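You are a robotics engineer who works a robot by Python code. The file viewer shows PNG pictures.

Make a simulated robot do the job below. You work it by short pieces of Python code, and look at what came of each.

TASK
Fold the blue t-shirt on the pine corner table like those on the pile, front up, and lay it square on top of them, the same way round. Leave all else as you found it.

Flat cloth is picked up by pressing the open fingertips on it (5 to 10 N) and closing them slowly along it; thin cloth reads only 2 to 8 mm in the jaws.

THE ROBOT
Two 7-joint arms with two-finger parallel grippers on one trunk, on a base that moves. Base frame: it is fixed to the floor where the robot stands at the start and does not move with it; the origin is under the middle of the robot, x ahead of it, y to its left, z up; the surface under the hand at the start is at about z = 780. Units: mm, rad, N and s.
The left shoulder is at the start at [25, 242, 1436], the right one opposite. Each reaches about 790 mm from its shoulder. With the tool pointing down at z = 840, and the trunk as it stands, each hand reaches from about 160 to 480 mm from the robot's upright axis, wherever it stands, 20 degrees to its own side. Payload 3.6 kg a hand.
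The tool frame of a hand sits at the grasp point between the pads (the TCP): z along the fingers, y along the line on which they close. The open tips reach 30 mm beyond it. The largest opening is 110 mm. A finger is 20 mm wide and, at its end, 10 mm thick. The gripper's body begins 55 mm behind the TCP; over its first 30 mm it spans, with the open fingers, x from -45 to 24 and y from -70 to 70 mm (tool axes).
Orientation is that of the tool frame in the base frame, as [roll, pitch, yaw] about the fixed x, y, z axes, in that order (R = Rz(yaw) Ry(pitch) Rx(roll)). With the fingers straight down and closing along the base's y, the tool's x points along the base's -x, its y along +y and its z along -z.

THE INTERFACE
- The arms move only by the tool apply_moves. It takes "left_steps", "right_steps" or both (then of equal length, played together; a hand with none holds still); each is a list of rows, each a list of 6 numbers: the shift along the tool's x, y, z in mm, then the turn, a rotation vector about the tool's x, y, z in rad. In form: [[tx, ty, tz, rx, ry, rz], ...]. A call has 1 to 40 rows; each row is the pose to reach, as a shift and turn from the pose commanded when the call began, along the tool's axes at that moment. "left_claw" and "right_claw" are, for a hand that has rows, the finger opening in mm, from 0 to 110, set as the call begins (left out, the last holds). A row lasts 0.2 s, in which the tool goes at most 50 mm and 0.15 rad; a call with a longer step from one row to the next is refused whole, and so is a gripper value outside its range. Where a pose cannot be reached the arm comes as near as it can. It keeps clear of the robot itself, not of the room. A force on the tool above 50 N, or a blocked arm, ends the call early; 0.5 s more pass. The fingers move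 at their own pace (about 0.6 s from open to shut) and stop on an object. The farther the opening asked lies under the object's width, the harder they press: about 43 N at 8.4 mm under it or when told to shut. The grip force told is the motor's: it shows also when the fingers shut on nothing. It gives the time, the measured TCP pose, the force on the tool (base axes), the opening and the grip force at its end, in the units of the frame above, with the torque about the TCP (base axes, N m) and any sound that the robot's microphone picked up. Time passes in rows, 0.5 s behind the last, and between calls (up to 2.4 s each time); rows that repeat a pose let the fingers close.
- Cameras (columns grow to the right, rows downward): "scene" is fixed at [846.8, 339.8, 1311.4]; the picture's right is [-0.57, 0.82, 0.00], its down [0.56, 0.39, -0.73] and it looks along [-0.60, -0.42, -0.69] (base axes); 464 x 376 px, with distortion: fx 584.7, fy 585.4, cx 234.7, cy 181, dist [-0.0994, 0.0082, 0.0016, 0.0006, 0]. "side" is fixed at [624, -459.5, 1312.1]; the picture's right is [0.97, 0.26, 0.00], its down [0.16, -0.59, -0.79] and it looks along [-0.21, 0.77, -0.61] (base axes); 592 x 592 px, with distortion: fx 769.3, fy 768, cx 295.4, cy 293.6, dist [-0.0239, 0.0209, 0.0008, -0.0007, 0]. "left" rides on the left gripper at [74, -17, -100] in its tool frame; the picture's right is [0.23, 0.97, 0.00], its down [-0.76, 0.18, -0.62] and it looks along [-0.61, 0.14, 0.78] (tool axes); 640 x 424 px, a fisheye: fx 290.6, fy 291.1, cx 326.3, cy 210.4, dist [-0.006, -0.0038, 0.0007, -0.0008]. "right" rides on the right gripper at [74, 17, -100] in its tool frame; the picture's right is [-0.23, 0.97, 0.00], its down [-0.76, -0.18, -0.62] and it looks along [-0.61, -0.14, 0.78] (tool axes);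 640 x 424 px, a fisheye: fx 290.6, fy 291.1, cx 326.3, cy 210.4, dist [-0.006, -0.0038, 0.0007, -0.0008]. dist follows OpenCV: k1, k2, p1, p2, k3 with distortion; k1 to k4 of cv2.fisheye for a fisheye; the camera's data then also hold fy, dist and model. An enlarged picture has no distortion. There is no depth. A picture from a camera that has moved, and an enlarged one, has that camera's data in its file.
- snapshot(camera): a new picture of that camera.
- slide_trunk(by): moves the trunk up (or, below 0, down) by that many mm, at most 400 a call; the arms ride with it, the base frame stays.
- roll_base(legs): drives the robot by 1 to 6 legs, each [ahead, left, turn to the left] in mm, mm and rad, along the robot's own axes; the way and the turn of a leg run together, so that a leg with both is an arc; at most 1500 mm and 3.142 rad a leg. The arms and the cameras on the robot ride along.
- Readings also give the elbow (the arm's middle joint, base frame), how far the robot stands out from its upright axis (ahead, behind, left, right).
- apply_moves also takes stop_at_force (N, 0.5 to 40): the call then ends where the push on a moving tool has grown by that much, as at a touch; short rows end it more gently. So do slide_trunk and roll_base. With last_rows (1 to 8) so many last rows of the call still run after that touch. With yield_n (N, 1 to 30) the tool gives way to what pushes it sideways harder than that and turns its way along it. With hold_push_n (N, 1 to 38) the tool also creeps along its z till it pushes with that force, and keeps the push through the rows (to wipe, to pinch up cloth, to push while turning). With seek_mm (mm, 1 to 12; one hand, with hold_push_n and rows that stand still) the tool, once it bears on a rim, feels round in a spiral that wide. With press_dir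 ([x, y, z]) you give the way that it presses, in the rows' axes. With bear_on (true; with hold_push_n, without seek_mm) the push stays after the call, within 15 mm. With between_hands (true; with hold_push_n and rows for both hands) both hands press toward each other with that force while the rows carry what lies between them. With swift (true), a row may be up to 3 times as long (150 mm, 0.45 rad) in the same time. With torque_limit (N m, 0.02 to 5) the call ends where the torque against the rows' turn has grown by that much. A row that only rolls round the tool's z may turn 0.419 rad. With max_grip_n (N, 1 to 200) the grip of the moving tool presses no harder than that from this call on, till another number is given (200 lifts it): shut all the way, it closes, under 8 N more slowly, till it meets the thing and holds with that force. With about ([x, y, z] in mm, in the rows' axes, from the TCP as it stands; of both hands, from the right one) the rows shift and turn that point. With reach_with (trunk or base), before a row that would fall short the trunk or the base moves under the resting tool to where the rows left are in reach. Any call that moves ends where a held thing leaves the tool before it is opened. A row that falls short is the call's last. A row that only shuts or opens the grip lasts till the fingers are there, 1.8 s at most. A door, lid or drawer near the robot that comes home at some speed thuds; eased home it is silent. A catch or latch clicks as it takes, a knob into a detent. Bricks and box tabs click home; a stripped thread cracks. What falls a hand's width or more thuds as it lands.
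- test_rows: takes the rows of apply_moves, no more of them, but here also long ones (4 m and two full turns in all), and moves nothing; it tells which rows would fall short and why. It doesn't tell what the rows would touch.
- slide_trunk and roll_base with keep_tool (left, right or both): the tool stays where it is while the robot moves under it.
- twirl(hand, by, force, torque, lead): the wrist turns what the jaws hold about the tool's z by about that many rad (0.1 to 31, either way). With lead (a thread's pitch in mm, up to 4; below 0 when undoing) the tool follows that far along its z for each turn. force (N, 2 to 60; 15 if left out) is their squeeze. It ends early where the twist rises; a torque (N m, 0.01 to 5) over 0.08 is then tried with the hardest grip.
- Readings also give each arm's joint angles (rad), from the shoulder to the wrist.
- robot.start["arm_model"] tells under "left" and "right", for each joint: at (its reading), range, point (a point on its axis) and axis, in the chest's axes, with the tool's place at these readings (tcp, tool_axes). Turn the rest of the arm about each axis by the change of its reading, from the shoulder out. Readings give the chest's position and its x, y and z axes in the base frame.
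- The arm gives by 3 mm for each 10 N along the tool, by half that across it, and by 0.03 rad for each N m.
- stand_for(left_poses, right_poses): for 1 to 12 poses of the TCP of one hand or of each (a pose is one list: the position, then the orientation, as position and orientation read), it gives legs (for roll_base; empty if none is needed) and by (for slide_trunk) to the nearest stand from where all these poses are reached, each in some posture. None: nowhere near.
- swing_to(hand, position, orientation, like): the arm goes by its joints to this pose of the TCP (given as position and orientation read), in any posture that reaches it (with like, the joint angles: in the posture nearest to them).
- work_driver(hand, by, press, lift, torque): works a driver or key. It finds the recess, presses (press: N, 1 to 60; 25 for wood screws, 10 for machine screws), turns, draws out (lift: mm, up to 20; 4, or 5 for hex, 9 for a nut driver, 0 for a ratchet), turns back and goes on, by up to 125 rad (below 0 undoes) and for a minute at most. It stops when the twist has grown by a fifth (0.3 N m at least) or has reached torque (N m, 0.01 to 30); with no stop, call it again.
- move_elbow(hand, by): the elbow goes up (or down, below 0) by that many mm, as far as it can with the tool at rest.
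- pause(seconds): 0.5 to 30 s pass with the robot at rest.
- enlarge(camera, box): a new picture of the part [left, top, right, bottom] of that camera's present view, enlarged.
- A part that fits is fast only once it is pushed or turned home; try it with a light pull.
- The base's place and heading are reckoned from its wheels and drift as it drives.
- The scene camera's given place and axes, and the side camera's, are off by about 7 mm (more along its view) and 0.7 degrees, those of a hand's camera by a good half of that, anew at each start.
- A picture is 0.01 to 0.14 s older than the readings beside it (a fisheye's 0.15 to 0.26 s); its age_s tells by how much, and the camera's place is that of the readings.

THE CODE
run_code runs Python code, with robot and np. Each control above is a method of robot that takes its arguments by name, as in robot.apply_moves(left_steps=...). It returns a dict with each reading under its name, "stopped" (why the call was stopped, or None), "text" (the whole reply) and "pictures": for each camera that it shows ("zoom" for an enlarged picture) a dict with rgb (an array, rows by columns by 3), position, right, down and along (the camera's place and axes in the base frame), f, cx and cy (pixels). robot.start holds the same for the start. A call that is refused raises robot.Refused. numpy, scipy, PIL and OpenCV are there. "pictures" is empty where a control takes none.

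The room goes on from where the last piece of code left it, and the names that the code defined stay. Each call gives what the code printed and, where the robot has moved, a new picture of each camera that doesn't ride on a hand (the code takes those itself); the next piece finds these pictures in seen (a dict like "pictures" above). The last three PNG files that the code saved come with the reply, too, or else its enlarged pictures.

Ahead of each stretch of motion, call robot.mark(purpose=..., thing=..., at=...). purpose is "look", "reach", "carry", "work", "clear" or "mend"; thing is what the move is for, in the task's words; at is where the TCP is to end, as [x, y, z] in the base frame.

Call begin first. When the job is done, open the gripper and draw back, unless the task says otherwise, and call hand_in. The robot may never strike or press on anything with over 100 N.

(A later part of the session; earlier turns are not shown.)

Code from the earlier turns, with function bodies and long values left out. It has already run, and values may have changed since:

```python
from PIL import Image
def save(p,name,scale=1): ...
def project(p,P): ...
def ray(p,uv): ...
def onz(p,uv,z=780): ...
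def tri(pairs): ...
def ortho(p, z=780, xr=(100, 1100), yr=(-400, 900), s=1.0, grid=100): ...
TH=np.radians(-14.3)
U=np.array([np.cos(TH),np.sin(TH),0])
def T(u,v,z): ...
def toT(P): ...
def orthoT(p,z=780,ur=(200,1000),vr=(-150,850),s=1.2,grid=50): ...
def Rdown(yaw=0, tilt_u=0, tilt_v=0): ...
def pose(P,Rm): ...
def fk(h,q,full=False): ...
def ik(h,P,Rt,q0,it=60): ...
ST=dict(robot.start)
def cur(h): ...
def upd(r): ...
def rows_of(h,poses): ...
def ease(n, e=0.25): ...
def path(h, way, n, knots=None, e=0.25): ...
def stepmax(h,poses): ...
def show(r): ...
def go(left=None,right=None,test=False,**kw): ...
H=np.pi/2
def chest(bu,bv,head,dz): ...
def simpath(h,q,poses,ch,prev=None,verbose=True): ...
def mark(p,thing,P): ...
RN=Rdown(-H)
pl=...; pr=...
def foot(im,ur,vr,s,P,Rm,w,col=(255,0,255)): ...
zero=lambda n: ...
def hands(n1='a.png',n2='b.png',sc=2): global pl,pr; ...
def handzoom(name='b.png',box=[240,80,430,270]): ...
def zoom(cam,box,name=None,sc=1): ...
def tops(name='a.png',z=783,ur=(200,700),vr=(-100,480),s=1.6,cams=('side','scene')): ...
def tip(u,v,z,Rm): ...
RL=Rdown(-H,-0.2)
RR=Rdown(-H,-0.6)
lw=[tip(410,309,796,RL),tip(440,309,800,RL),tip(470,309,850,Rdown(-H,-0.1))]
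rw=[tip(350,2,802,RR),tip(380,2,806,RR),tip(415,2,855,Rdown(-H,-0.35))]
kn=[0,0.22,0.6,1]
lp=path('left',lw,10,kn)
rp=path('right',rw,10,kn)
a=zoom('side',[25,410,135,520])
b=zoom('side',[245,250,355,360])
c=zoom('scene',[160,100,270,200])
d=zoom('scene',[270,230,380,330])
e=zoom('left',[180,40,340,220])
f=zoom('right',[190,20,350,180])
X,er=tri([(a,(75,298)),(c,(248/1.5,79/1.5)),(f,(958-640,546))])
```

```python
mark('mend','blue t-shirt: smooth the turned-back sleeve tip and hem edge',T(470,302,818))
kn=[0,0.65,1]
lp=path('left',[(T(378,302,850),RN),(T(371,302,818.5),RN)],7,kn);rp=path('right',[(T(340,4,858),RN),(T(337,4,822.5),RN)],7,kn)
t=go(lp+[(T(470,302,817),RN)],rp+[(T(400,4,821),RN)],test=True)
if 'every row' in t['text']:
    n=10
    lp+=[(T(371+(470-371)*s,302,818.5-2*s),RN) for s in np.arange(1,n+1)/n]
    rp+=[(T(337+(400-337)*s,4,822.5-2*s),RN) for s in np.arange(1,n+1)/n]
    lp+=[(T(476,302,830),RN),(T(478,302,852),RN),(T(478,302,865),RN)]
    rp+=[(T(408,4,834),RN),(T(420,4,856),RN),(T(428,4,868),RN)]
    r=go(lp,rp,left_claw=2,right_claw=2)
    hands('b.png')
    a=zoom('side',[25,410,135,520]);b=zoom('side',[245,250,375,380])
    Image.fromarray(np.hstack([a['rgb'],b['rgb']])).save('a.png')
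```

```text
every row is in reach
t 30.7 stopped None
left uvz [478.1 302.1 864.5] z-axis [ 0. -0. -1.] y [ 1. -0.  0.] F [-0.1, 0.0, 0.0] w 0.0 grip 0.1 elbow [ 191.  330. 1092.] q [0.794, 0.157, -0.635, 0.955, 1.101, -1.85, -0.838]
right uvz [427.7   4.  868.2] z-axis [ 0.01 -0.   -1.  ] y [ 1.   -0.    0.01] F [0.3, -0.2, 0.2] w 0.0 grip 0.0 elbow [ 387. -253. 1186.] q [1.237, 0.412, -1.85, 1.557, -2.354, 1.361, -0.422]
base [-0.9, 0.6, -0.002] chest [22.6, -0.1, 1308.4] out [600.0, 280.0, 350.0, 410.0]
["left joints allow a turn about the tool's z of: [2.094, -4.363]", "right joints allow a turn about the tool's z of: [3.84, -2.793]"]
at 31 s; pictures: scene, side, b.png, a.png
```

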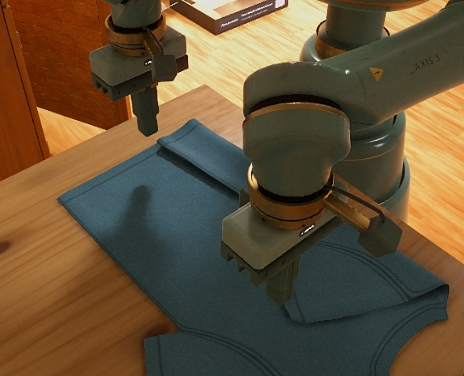

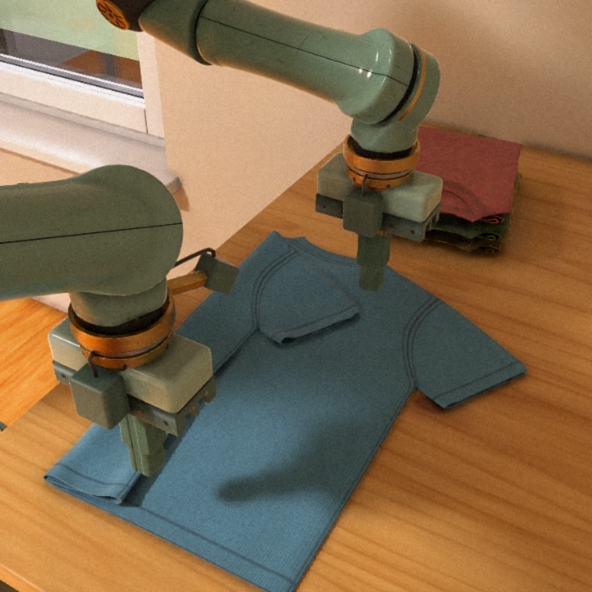

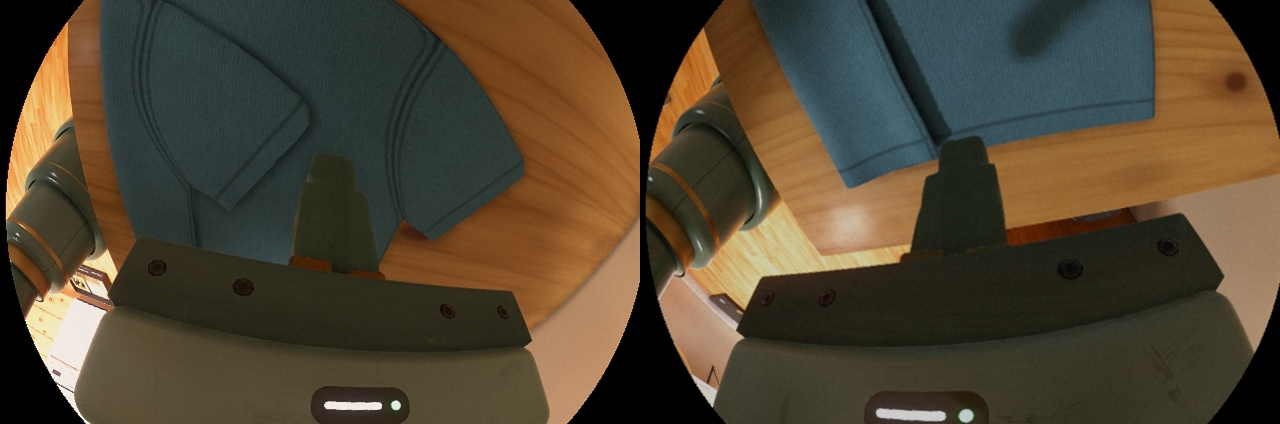

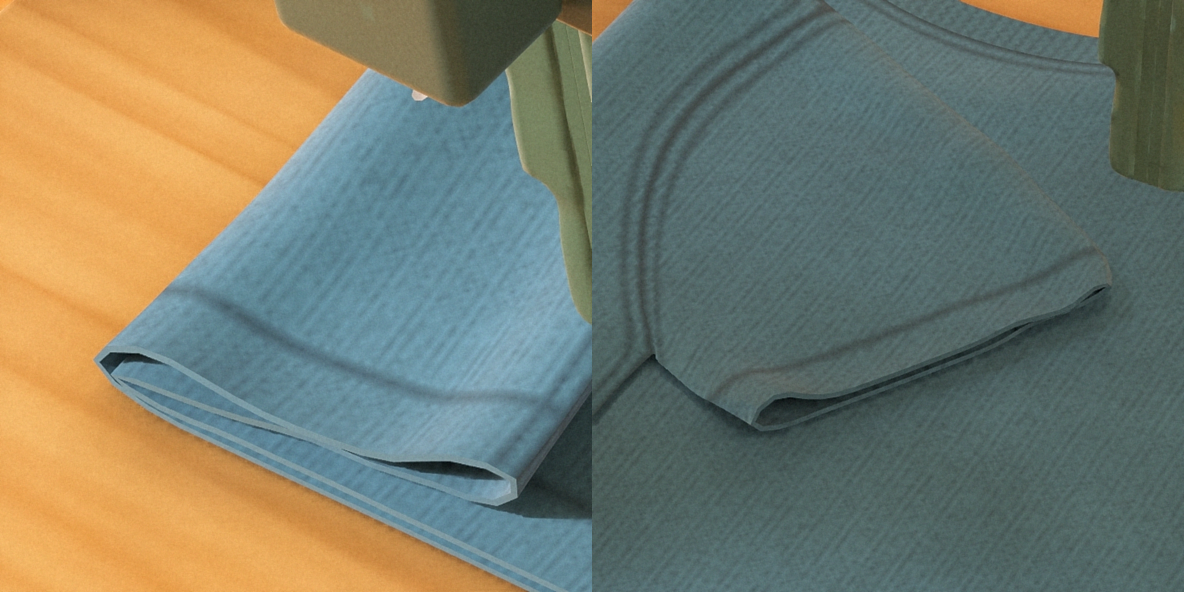

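```python
tops(z=786)
Image.fromarray(np.hstack([orthoT(pl,785,(250,700),(150,460),2),orthoT(pr,786,(250,700),(-80,230),2)])).save('b.png')
for (bu,bv,hd,dz) in [(50,150,TH,-250),(60,150,TH,-220),(50,150,TH-0.15,-220)]:
    print(bu,bv,hd,dz)
    ch=chest(bu,bv,hd,dz);ch=(ch[0]+10*U,ch[1])
    simpath('left',ST['left_joint angles'],[(T(615,310,850),RN),(T(615,310,811),RN),(T(480,310,915),RN),(T(370,310,820),RN),(T(310,310,818),RN)],ch)
    simpath('right',ST['right_joint angles'],[(T(535,10,850),RN),(T(535,10,815),RN),(T(480,10,850),RN),(T(400,10,820),RN)],ch)
```

```text
50 150 -0.24958208303518914 -250
  left [615. 310. 850.] err 0.0 0.0 q [ 0.9   0.1  -0.53  1.    1.25 -2.21 -0.4 ] elbow [ 344.  407. 1008.]
  left [615. 310. 811.] err 0.0 0.0 q [ 0.89  0.09 -0.57  0.9   1.16 -2.03 -0.52] elbow [ 341.  403. 1004.]
  left [480. 310. 915.] err 0.0 0.0 q [ 0.78  0.45 -0.76  1.84  2.12 -2.77  0.57] elbow [302. 509. 992.]
  left [370. 310. 820.] err 0.0 0.0 q [ 0.24  0.4  -0.61  2.13  1.71 -2.76  0.45] elbow [175. 497. 905.]
  left [310. 310. 818.] err 0.0 0.0 q [ 0.11  0.47 -0.67  2.31  1.68 -2.75  0.55] elbow [136. 517. 903.]
  right [535.  10. 850.] err 0.0 0.0 q [ 1.45  0.47 -1.84  1.48 -2.09  1.46 -0.95] elbow [ 373. -209. 1138.]
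  right [535.  10. 815.] err 0.0 0.0 q [ 1.38  0.44 -1.84  1.41 -2.11  1.4  -0.95] elbow [ 372. -201. 1117.]
  right [480.  10. 850.] err 0.0 0.0 q [ 1.45  0.56 -1.86  1.74 -2.18  1.47 -0.77] elbow [ 361. -235. 1139.]
  right [400.  10. 820.] err 0.0 0.0 q [ 1.37  0.63 -1.92  2.   -2.37  1.45 -0.52] elbow [ 347. -253. 1118.]
60 150 -0.24958208303518914 -220
  left [615. 310. 850.] err 0.0 0.0 q [ 0.85  0.11 -0.55  1.01  1.2  -2.12 -0.44] elbow [ 344.  410. 1024.]
  left [615. 310. 811.] err 0.0 0.0 q [ 0.84  0.1  -0.6   0.89  1.11 -1.93 -0.56] elbow [ 342.  405. 1022.]
  left [480. 310. 915.] err 0.0 0.0 q [ 0.66  0.41 -0.69  1.85  2.   -2.78  0.5 ] elbow [290. 498. 994.]
  left [370. 310. 820.] err 0.0 0.0 q [ 0.1   0.3  -0.51  2.09  1.44 -2.65  0.19] elbow [147. 469. 917.]
  left [310. 310. 818.] err 0.0 0.0 q [-0.06  0.35 -0.55  2.26  1.37 -2.64  0.24] elbow [ 97. 484. 917.]
  right [535.  10. 850.] err 0.0 0.0 q [ 1.39  0.47 -1.85  1.47 -2.13  1.41 -0.91] elbow [ 380. -208. 1151.]
  right [535.  10. 815.] err 0.0 0.0 q [ 1.32  0.44 -1.86  1.4  -2.14  1.35 -0.92] elbow [ 378. -199. 1129.]
  right [480.  10. 850.] err 0.0 0.0 q [ 1.38  0.55 -1.88  1.73 -2.23  1.42 -0.73] elbow [ 369. -233. 1151.]
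  right [400.  10. 820.] err 0.0 0.0 q [ 1.3   0.61 -1.95  1.97 -2.43  1.41 -0.48] elbow [ 353. -250. 1129.]
50 150 -0.39958208303518916 -220
  left [615. 310. 850.] err 0.0 0.0 q [ 0.74  0.28 -0.46  1.2   1.3  -2.22 -0.32] elbow [ 351.  424. 1006.]
  left [615. 310. 811.] err 0.0 0.0 q [ 0.72  0.27 -0.5   1.09  1.19 -2.04 -0.45] elbow [ 347.  421. 1001.]
  left [480. 310. 915.] err 0.0 0.0 q [ 0.58  0.59 -0.62  1.96  1.99 -2.67  0.51] elbow [ 308.  518. 1002.]
  left [370. 310. 820.] err 0.0 0.0 q [ 0.04  0.47 -0.47  2.18  1.45 -2.51  0.25] elbow [174. 508. 933.]
  left [310. 310. 818.] err 0.0 0.0 q [-0.13  0.5  -0.51  2.33  1.35 -2.48  0.3 ] elbow [128. 523. 935.]
  right [535.  10. 850.] err 0.0 0.0 q [ 1.38  0.22 -1.84  1.21 -2.07  1.43 -1.1 ] elbow [ 343. -179. 1144.]
  right [535.  10. 815.] err 0.0 0.0 q [ 1.31  0.19 -1.85  1.12 -2.08  1.37 -1.11] elbow [ 339. -168. 1122.]
  right [480.  10. 850.] err 0.0 0.0 q [ 1.39  0.34 -1.86  1.52 -2.16  1.43 -0.89] elbow [ 331. -214. 1147.]
  right [400.  10. 820.] err 0.0 0.0 q [ 1.32  0.43 -1.93  1.8  -2.34  1.4  -0.63] elbow [ 313. -239. 1128.]
at 31 s; pictures: a.png, b.png
```

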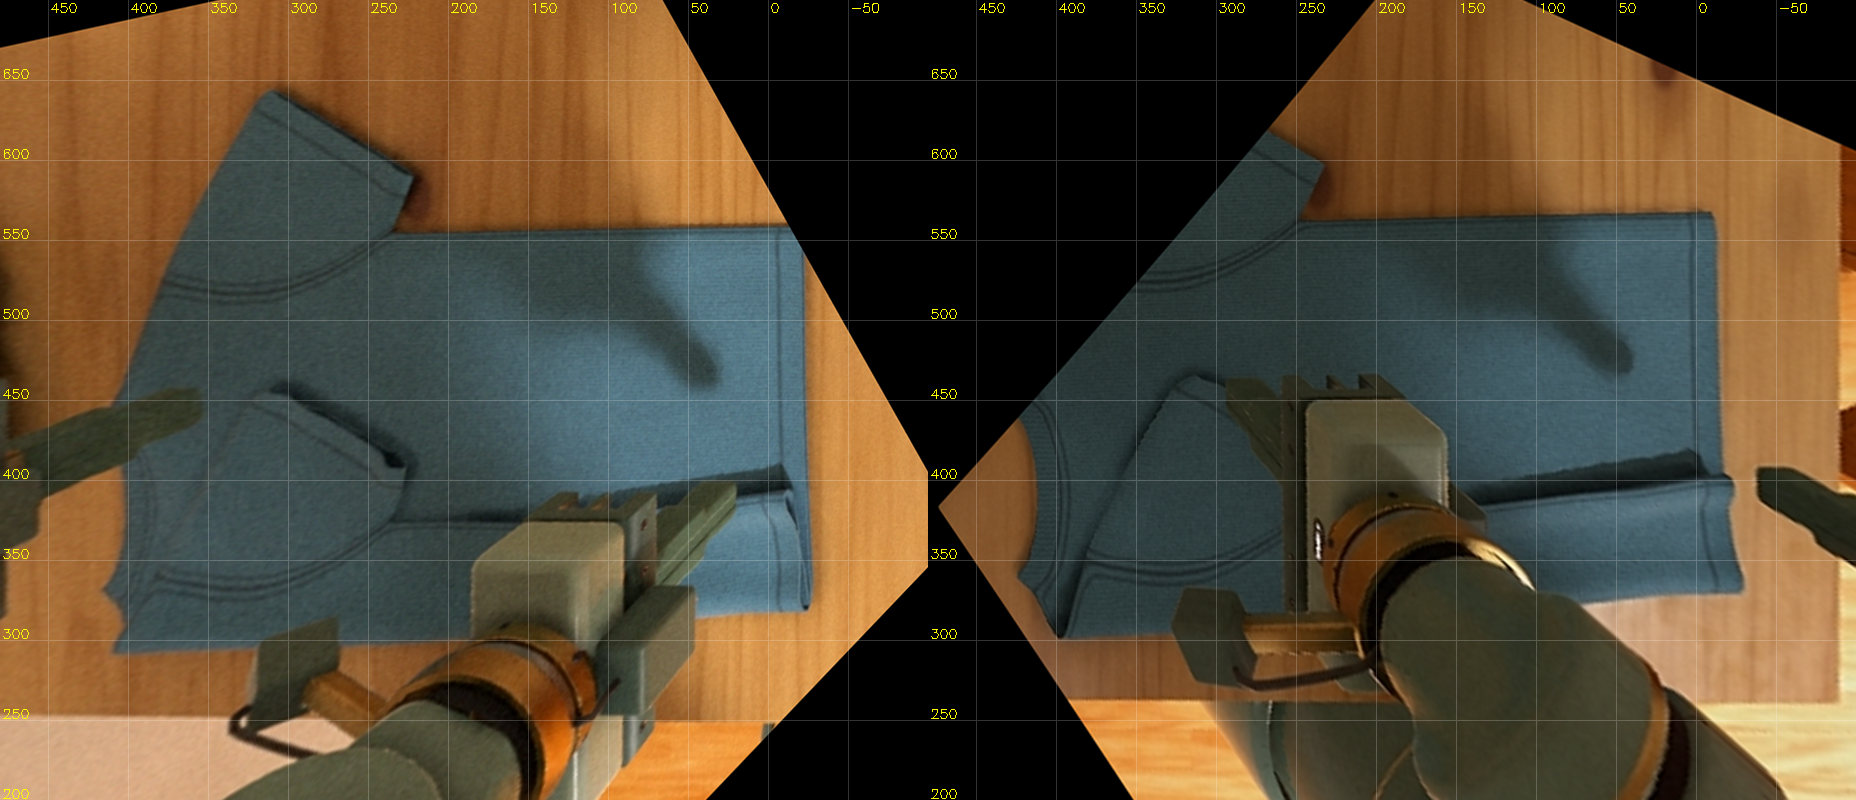

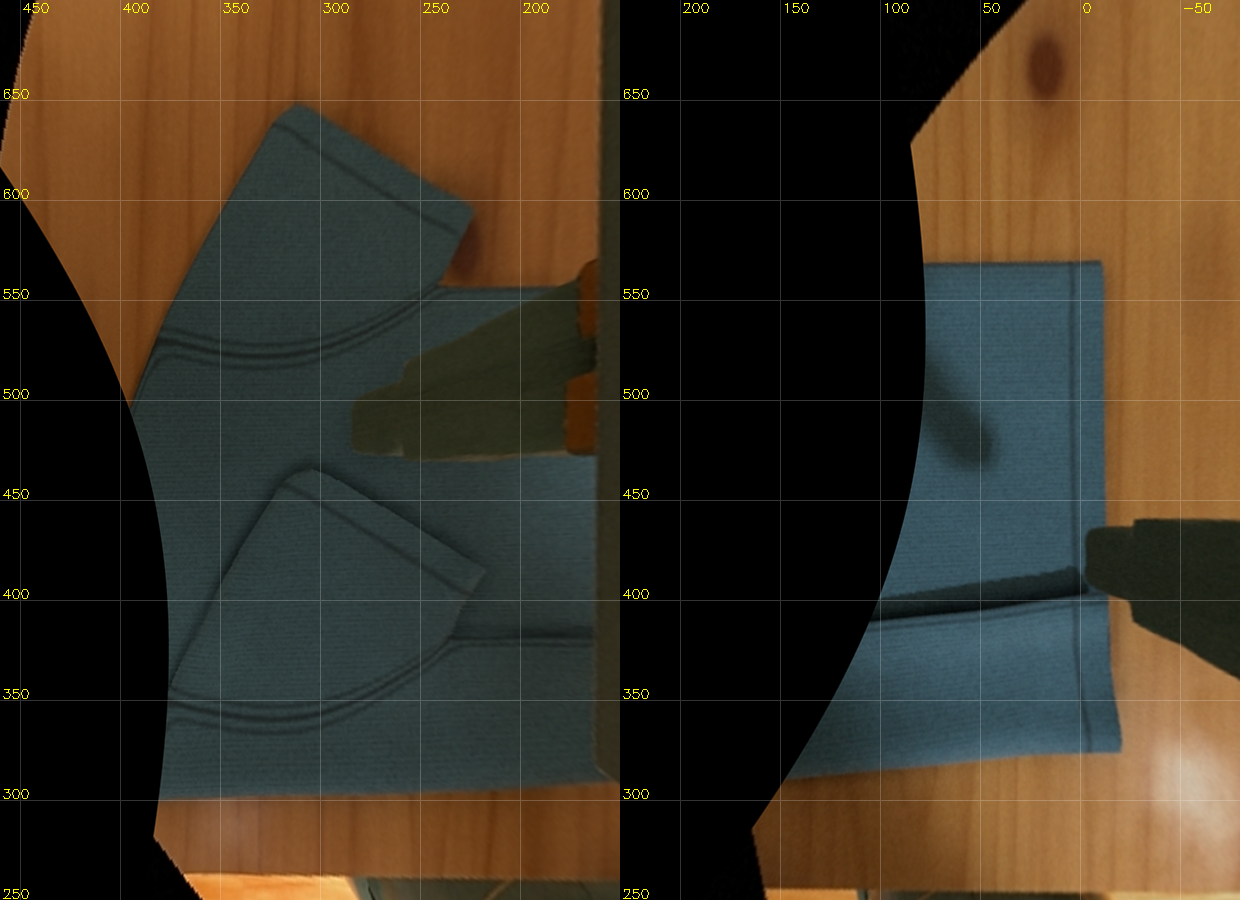

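```python
def leg_to(bu,bv,hd):
    x,y,h=ST['robot x, y, heading'];d=T(bu,bv,0)[:2]-np.array([x,y]);th=hd-h
    a=-(h+th/2);c,s=np.cos(a),np.sin(a);k=np.sinc(th/2/np.pi)
    return [float((c*d[0]-s*d[1])/k),float((s*d[0]+c*d[1])/k),float(th)]
leg=leg_to(50,215,TH-0.22);print(leg)
mark('reach','blue t-shirt, far sleeve and hem corner',T(615,310,812))
r=upd(robot.roll_base(legs=[leg]));show(r)
print(toT([*ST['robot x, y, heading'][:2],0]))
hands('b.png')
Image.fromarray(np.hstack([orthoT(pl,785,(250,700),(130,440),2),orthoT(pr,785,(250,700),(-80,230),2)])).save('a.png')
```

```text
[54.47034400785257, 215.87809647234207, -0.4675820830351891]
t 32.8 stopped None
left uvz [613. 287. 864.] z-axis [-0. -0. -1.] y [ 0.9  -0.43  0.  ] F [-0.3, 0.1, -0.2] w 0.0 grip 0.1 elbow [ 366.  436. 1092.] q [0.794, 0.155, -0.637, 0.953, 1.101, -1.85, -0.838]
right uvz [439.4  39.  868.1] z-axis [ 0.01 -0.   -1.  ] y [ 0.9  -0.43  0.01] F [0.3, -0.3, 0.4] w 0.0 grip 0.1 elbow [ 293. -176. 1186.] q [1.237, 0.414, -1.85, 1.557, -2.354, 1.36, -0.424]
base [101.2, 200.5, -0.445] chest [124.7, 190.8, 1308.4] out [600.0, 300.0, 350.0, 410.0]
[ 48.54108997 219.28395423   0.        ]
at 33 s; pictures: scene, side, b.png, a.png
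```

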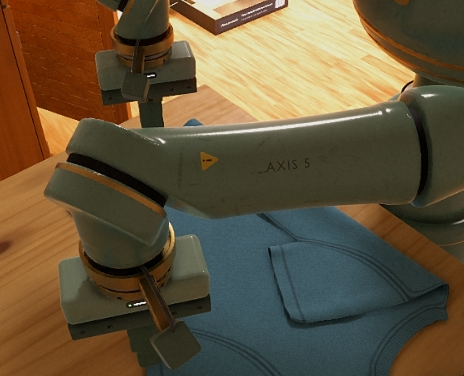

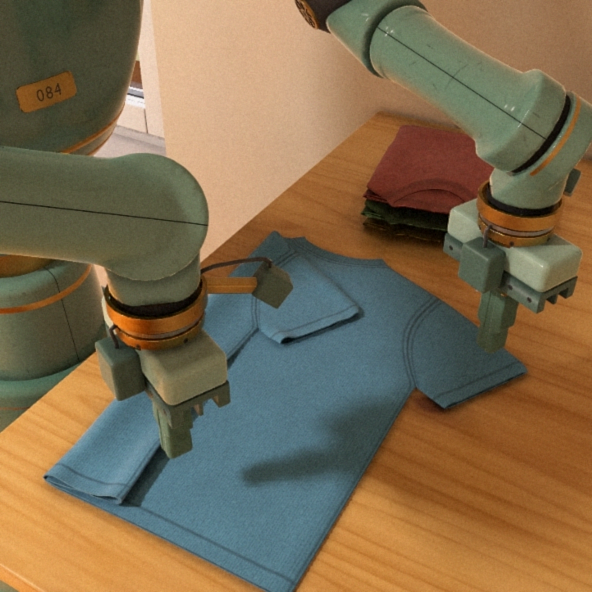

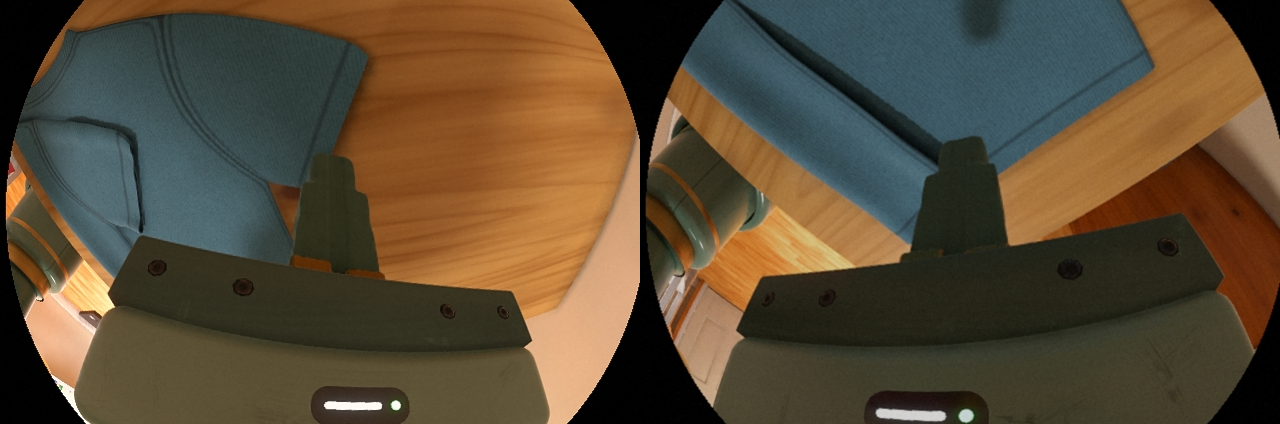

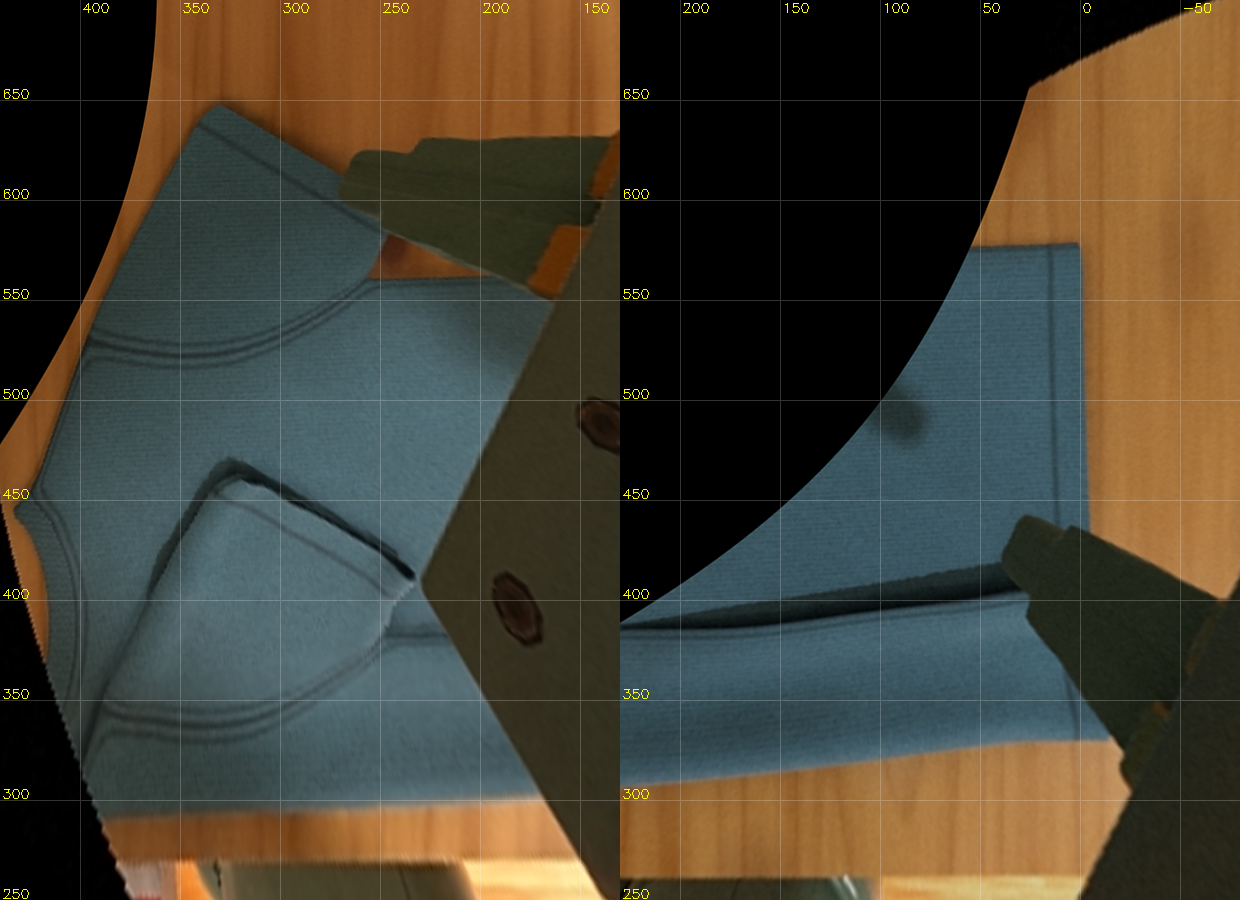

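```python
lp=path('left',[(T(616,327,864),RN)],6);rp=path('right',[(T(552,20,868),RN)],6)
t=go(lp,rp,test=True)
if 'every row' in t['text']:
    r=go(lp,rp,left_claw=38,right_claw=38)
    r=upd(robot.slide_trunk(by=-42));show(r)
    hands('b.png')
    ur=(450,700);s=2.5;vr=(220,440)
    a=foot(orthoT(pl,784,ur,vr,s),ur,vr,s,*cur('left'),38)
    vr=(-80,140)
    b=foot(orthoT(pr,785,ur,vr,s),ur,vr,s,*cur('right'),38)
    Image.fromarray(np.hstack([a,b])).save('a.png')
```

```text
every row is in reach
t 34.4 stopped None
left uvz [615.1 327.2 864.6] z-axis [ 0. -0. -1.] y [ 1. -0.  0.] F [-0.1, 0.0, 0.0] w 38.0 grip 0.0 elbow [ 357.  457. 1083.] q [0.74, 0.213, -0.536, 1.021, 1.091, -1.895, -0.449]
right uvz [551.3  19.2 868.2] z-axis [-0.01  0.   -1.  ] y [ 1.   -0.01 -0.01] F [0.6, 0.1, 0.5] w 38.0 grip 0.1 elbow [ 326. -104. 1191.] q [1.272, 0.161, -1.834, 0.895, -2.026, 1.307, -1.323]
base [100.9, 200.2, -0.445] chest [123.5, 190.0, 1308.4] out [590.0, 300.0, 370.0, 340.0]
["left joints allow a turn about the tool's z of: [2.618, -4.014]", "right joints allow a turn about the tool's z of: [4.538, -1.745]"]
t 35.5 stopped None
left uvz [615.8 326.8 823.1] z-axis [ 0. -0. -1.] y [ 1. -0.  0.] F [-0.1, -0.1, -0.1] w 38.0 grip 0.0 elbow [ 357.  457. 1032.] q [0.723, 0.209, -0.492, 1.087, 1.077, -1.946, -0.428]
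right uvz [551.8  19.5 826.7] z-axis [-0. -0. -1.] y [ 1.   -0.01 -0.  ] F [0.3, 0.0, 0.0] w 38.0 grip 0.1 elbow [ 338. -111. 1161.] q [1.354, 0.173, -1.955, 0.97, -1.927, 1.236, -1.243]
base [100.9, 200.2, -0.445] chest [131.7, 186.1, 1266.0] out [600.0, 300.0, 360.0, 340.0]
at 36 s; pictures: scene, side, b.png, a.png
```

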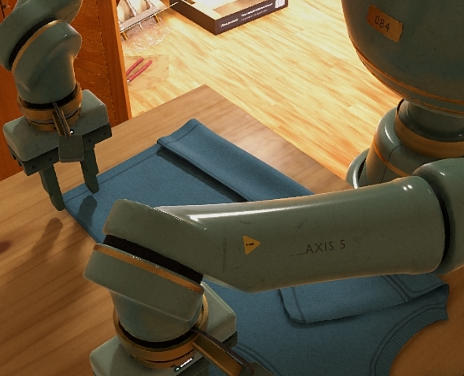

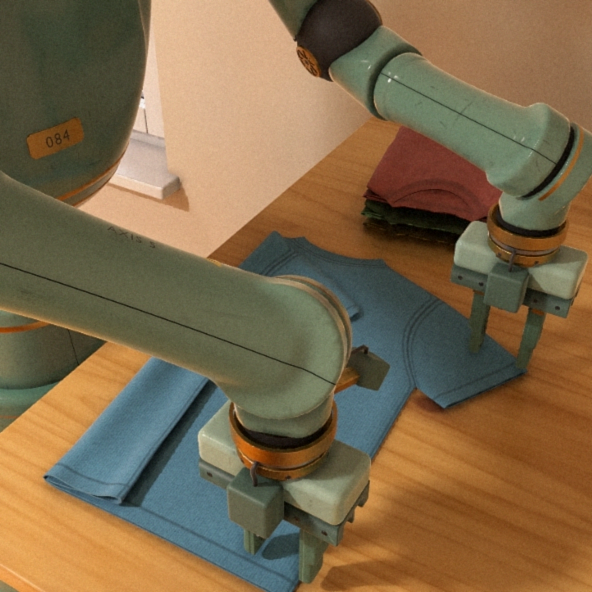

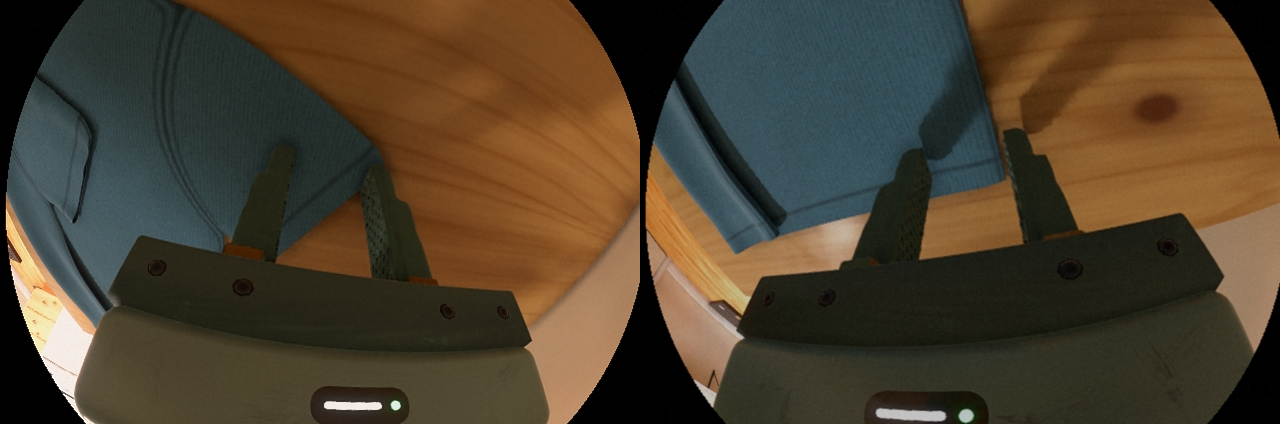

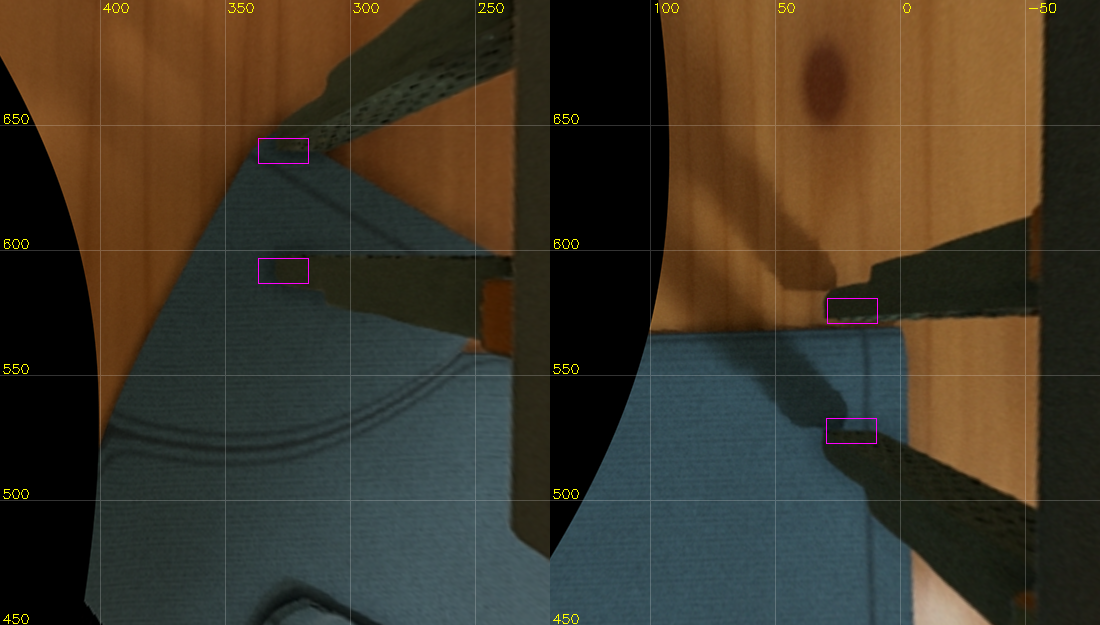

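```python
r=go(path('left',[(T(615,328,816),RN)],2),path('right',[(T(543,17,820),RN)],2))
r=upd(robot.apply_moves(left_steps=zero(5),right_steps=zero(5),hold_push_n=7));show(r)
if min(ST['left_contact_force'][2],ST['right_contact_force'][2])>4:
    handzoom('c.png')
    r=upd(robot.apply_moves(left_steps=zero(7),right_steps=zero(7),hold_push_n=7,left_claw=0,right_claw=0,max_grip_n=7.5));show(r)
hands('b.png')
ur=(270,700);s=2;vr=(150,450)
a=orthoT(pl,785,ur,vr,s);b=orthoT(pr,786,ur,(-80,220),s)
Image.fromarray(np.hstack([a,b])).save('a.png')
```

```text
t 36.3 stopped None
left uvz [614.4 327.5 815.3] z-axis [ 0. -0. -1.] y [ 1. -0.  0.] F [-0.1, 0.2, -0.1] w 38.0 grip 0.0 elbow [ 356.  457. 1031.] q [0.717, 0.209, -0.497, 1.07, 1.063, -1.915, -0.445]
right uvz [543.2  17.  819.6] z-axis [ 0.    0.01 -1.  ] y [1. 0. 0.] F [0.7, -0.4, 0.6] w 38.0 grip 0.2 elbow [ 334. -120. 1159.] q [1.346, 0.202, -1.958, 1.021, -1.944, 1.21, -1.213]
base [100.9, 200.2, -0.445] chest [132.0, 185.9, 1265.9] out [590.0, 300.0, 360.0, 360.0]
["left joints allow a turn about the tool's z of: [2.618, -4.014]", "right joints allow a turn about the tool's z of: [4.538, -1.745]"]
t 37.5 stopped None
left uvz [614.4 328.  810.9] z-axis [ 0. -0. -1.] y [ 1. -0.  0.] F [-2.0, 0.9, 8.2] w 38.0 grip 0.1 elbow [ 356.  456. 1031.] q [0.721, 0.206, -0.503, 1.045, 1.051, -1.885, -0.464]
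right uvz [543.1  16.9 816. ] z-axis [ 0.    0.01 -1.  ] y [1. 0. 0.] F [0.1, -0.4, 6.8] w 38.0 grip 0.1 elbow [ 334. -117. 1155.] q [1.333, 0.192, -1.957, 0.993, -1.937, 1.206, -1.227]
base [100.8, 200.2, -0.445] chest [130.5, 186.6, 1265.7] out [590.0, 300.0, 360.0, 350.0]
["left joints allow a turn about the tool's z of: [2.618, -4.014]", "right joints allow a turn about the tool's z of: [4.538, -1.745]"]
t 41.5 stopped None
left uvz [614.8 327.9 811.1] z-axis [ 0.01  0.   -1.  ] y [ 1.   -0.    0.01] F [-0.3, -0.3, 6.9] w 4.0 grip 15.7 elbow [ 356.  456. 1031.] q [0.721, 0.206, -0.506, 1.047, 1.045, -1.887, -0.459]
right uvz [542.8  17.6 815.9] z-axis [ 0.  0. -1.] y [1.   0.01 0.  ] F [-0.3, -0.2, 7.4] w 4.4 grip 10.2 elbow [ 334. -116. 1156.] q [1.335, 0.19, -1.96, 0.997, -1.939, 1.206, -1.225]
base [100.9, 200.2, -0.445] chest [130.6, 186.5, 1265.6] out [590.0, 300.0, 360.0, 350.0]
["left joints allow a turn about the tool's z of: [2.618, -4.014]", "right joints allow a turn about the tool's z of: [4.538, -1.745]"]
at 42 s; pictures: scene, side, c.png, b.png, a.png
```

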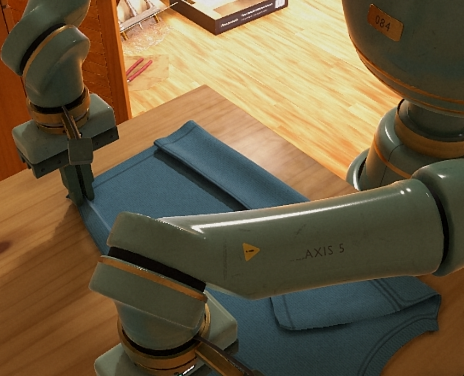

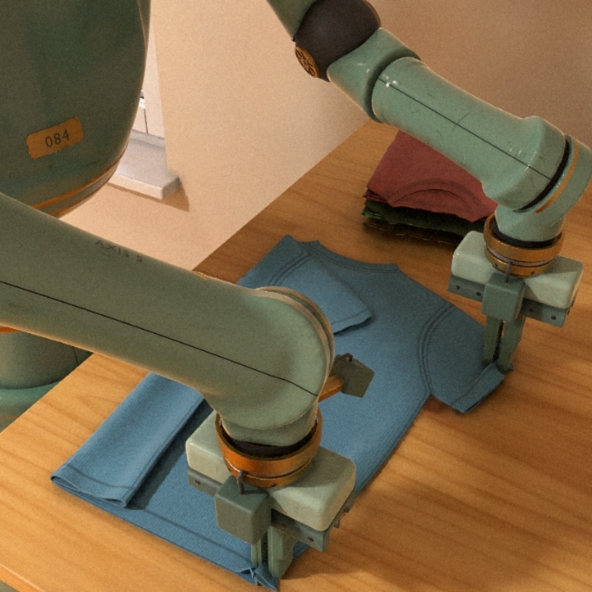

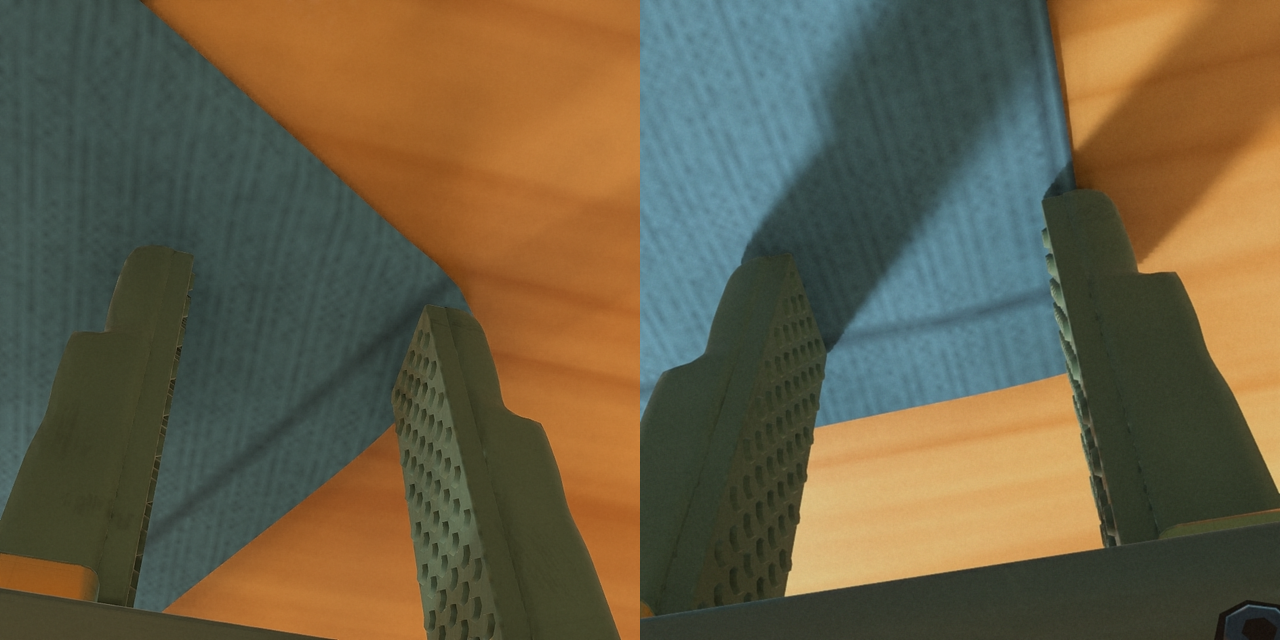

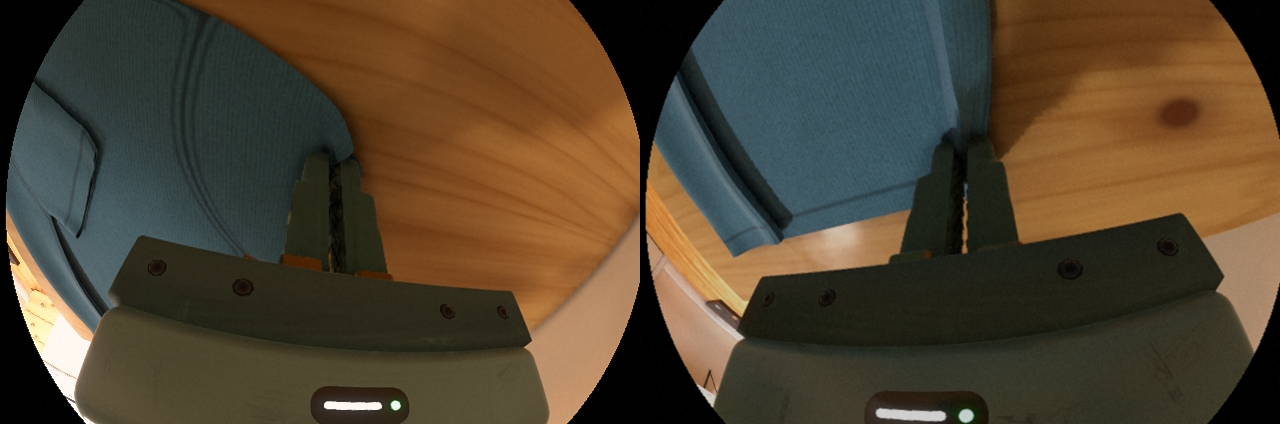

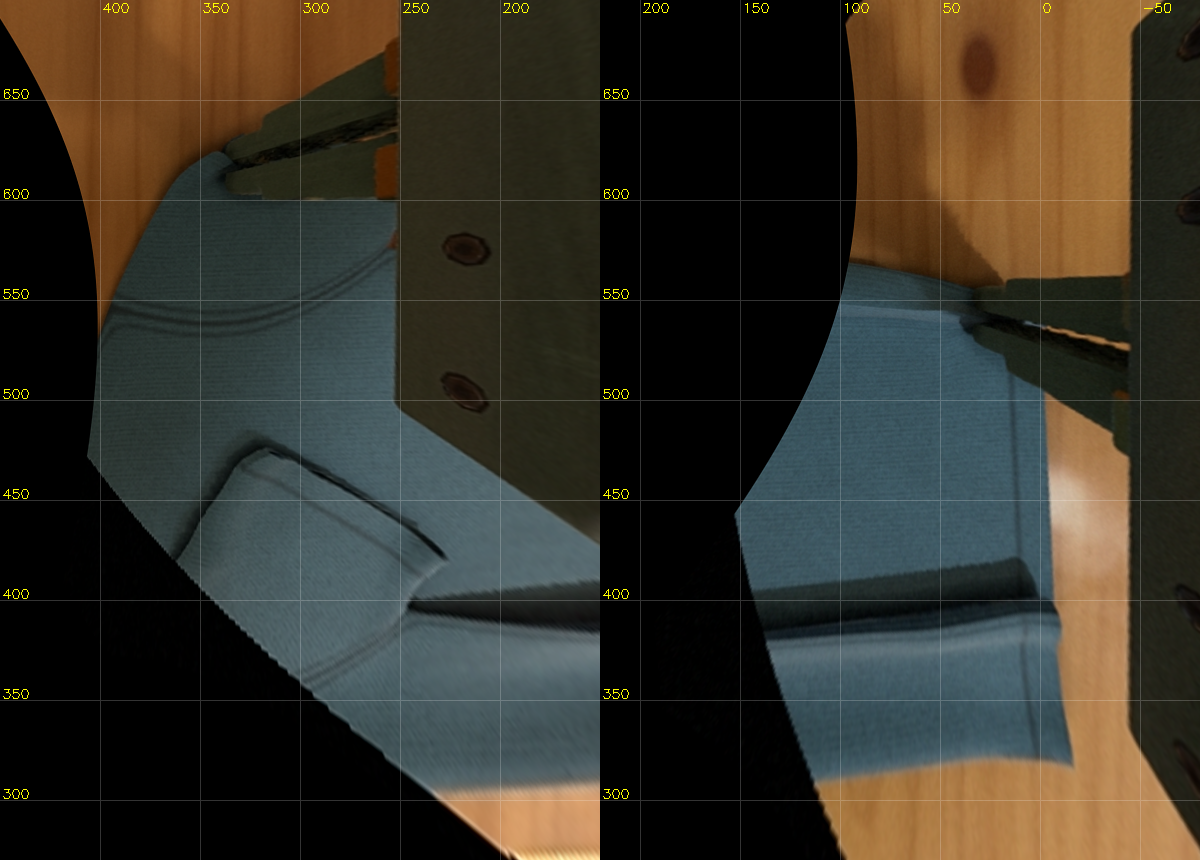

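```python
tops(z=786)
a=zoom('side',[220,520,300,592]);b=zoom('side',[440,330,540,420])
Image.fromarray(np.hstack([a['rgb'],b['rgb']])).save('b.png')
```

```text
at 42 s; pictures: a.png, b.png
```

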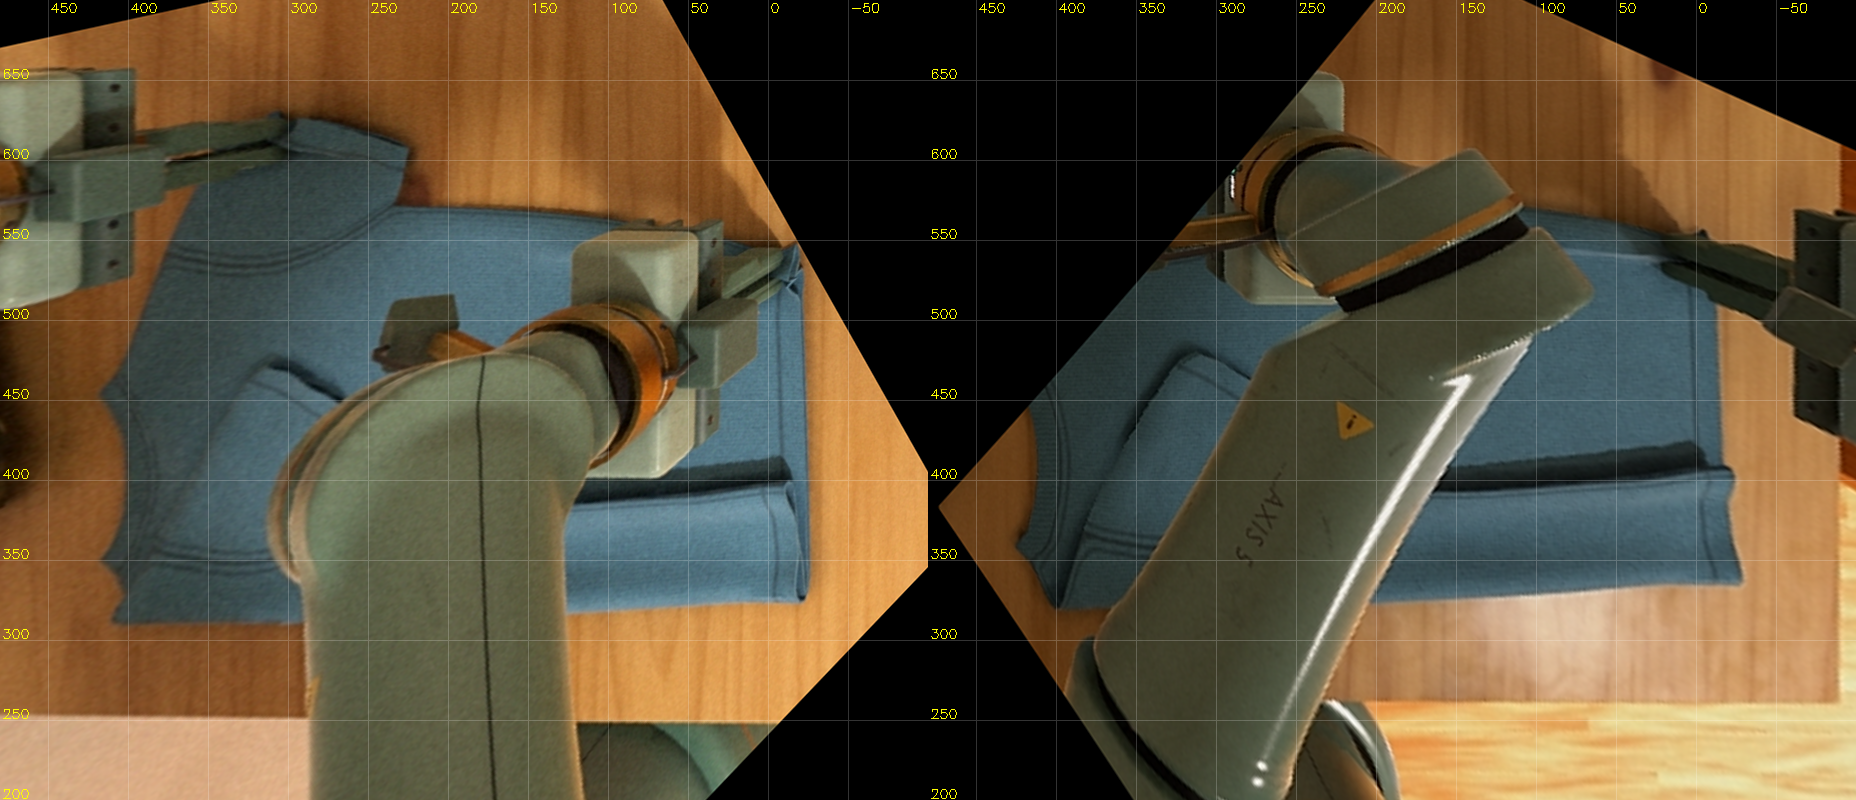

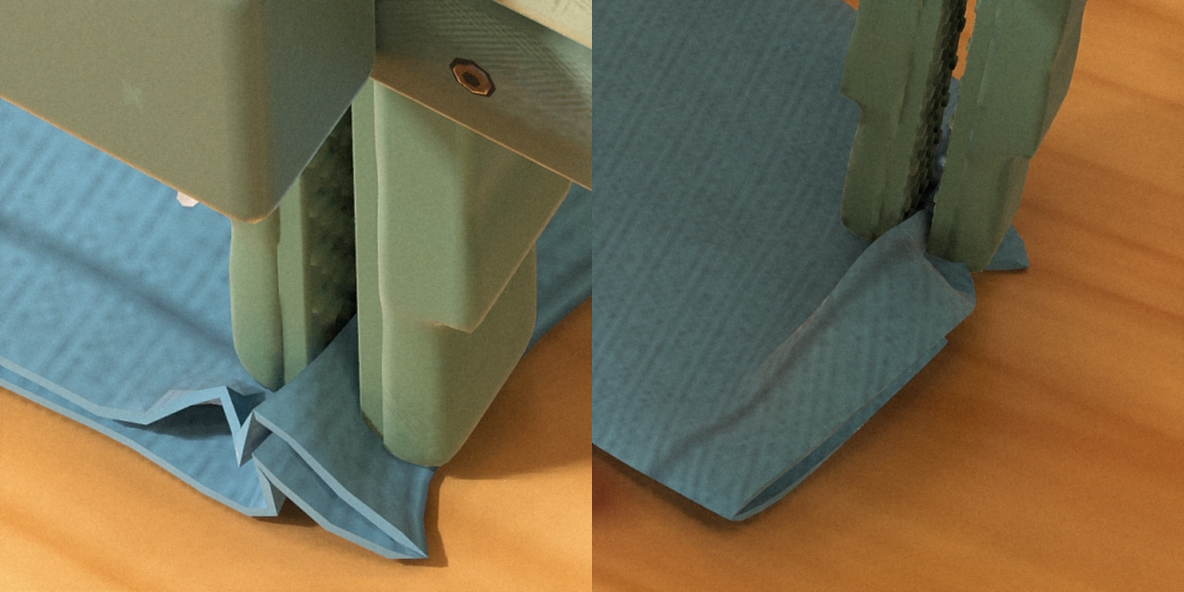

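```python
kn=[0,0.25,0.5,0.78,1]
lw=[tip(578,328,851,Rdown(-H,0.03)),tip(493,327,885,Rdown(-H,0.08)),tip(423,326,848,Rdown(-H,0.15)),tip(387,325,800,Rdown(-H,0.2))]
rw=[tip(533,17,806,Rdown(-H,0.05)),tip(510,17,816,Rdown(-H,0.13)),tip(494,17,809,Rdown(-H,0.23)),tip(485,17,799,Rdown(-H,0.3))]
lp=path('left',lw,18,kn);rp=path('right',rw,18,kn)
t=go(lp,rp,test=True)
if 'every row' in t['text']:
    mark('work','blue t-shirt: fold the far side in',lp[-1][0])
    r=go(lp,rp,left_claw=0,right_claw=0,max_grip_n=20)
    hands('b.png');tops(z=787)
    handzoom('c.png',[200,40,460,300])
```

```text
every row is in reach
t 45.4 stopped None
left uvz [380.6 324.2 828. ] z-axis [ 0.19  0.   -0.98] y [ 0.98 -0.    0.19] F [-0.2, -0.2, -0.1] w 3.6 grip 22.0 elbow [208. 577. 987.] q [0.136, 0.532, -0.785, 2.133, 0.934, -2.063, 0.22]
right uvz [475.7  16.8 824.7] z-axis [ 0.3   0.   -0.95] y [ 0.95 -0.    0.3 ] F [0.6, 0.0, 0.7] w 4.0 grip 19.4 elbow [ 302. -193. 1169.] q [1.365, 0.456, -2.054, 1.656, -2.588, 1.075, -0.473]
base [100.9, 200.2, -0.445] chest [131.6, 186.2, 1266.7] out [500.0, 300.0, 460.0, 430.0]
["left joints allow a turn about the tool's z of: [3.665, -2.094]", "right joints allow a turn about the tool's z of: [3.84, -2.967]"]
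at 45 s; pictures: scene, side, b.png, a.png, c.png
```

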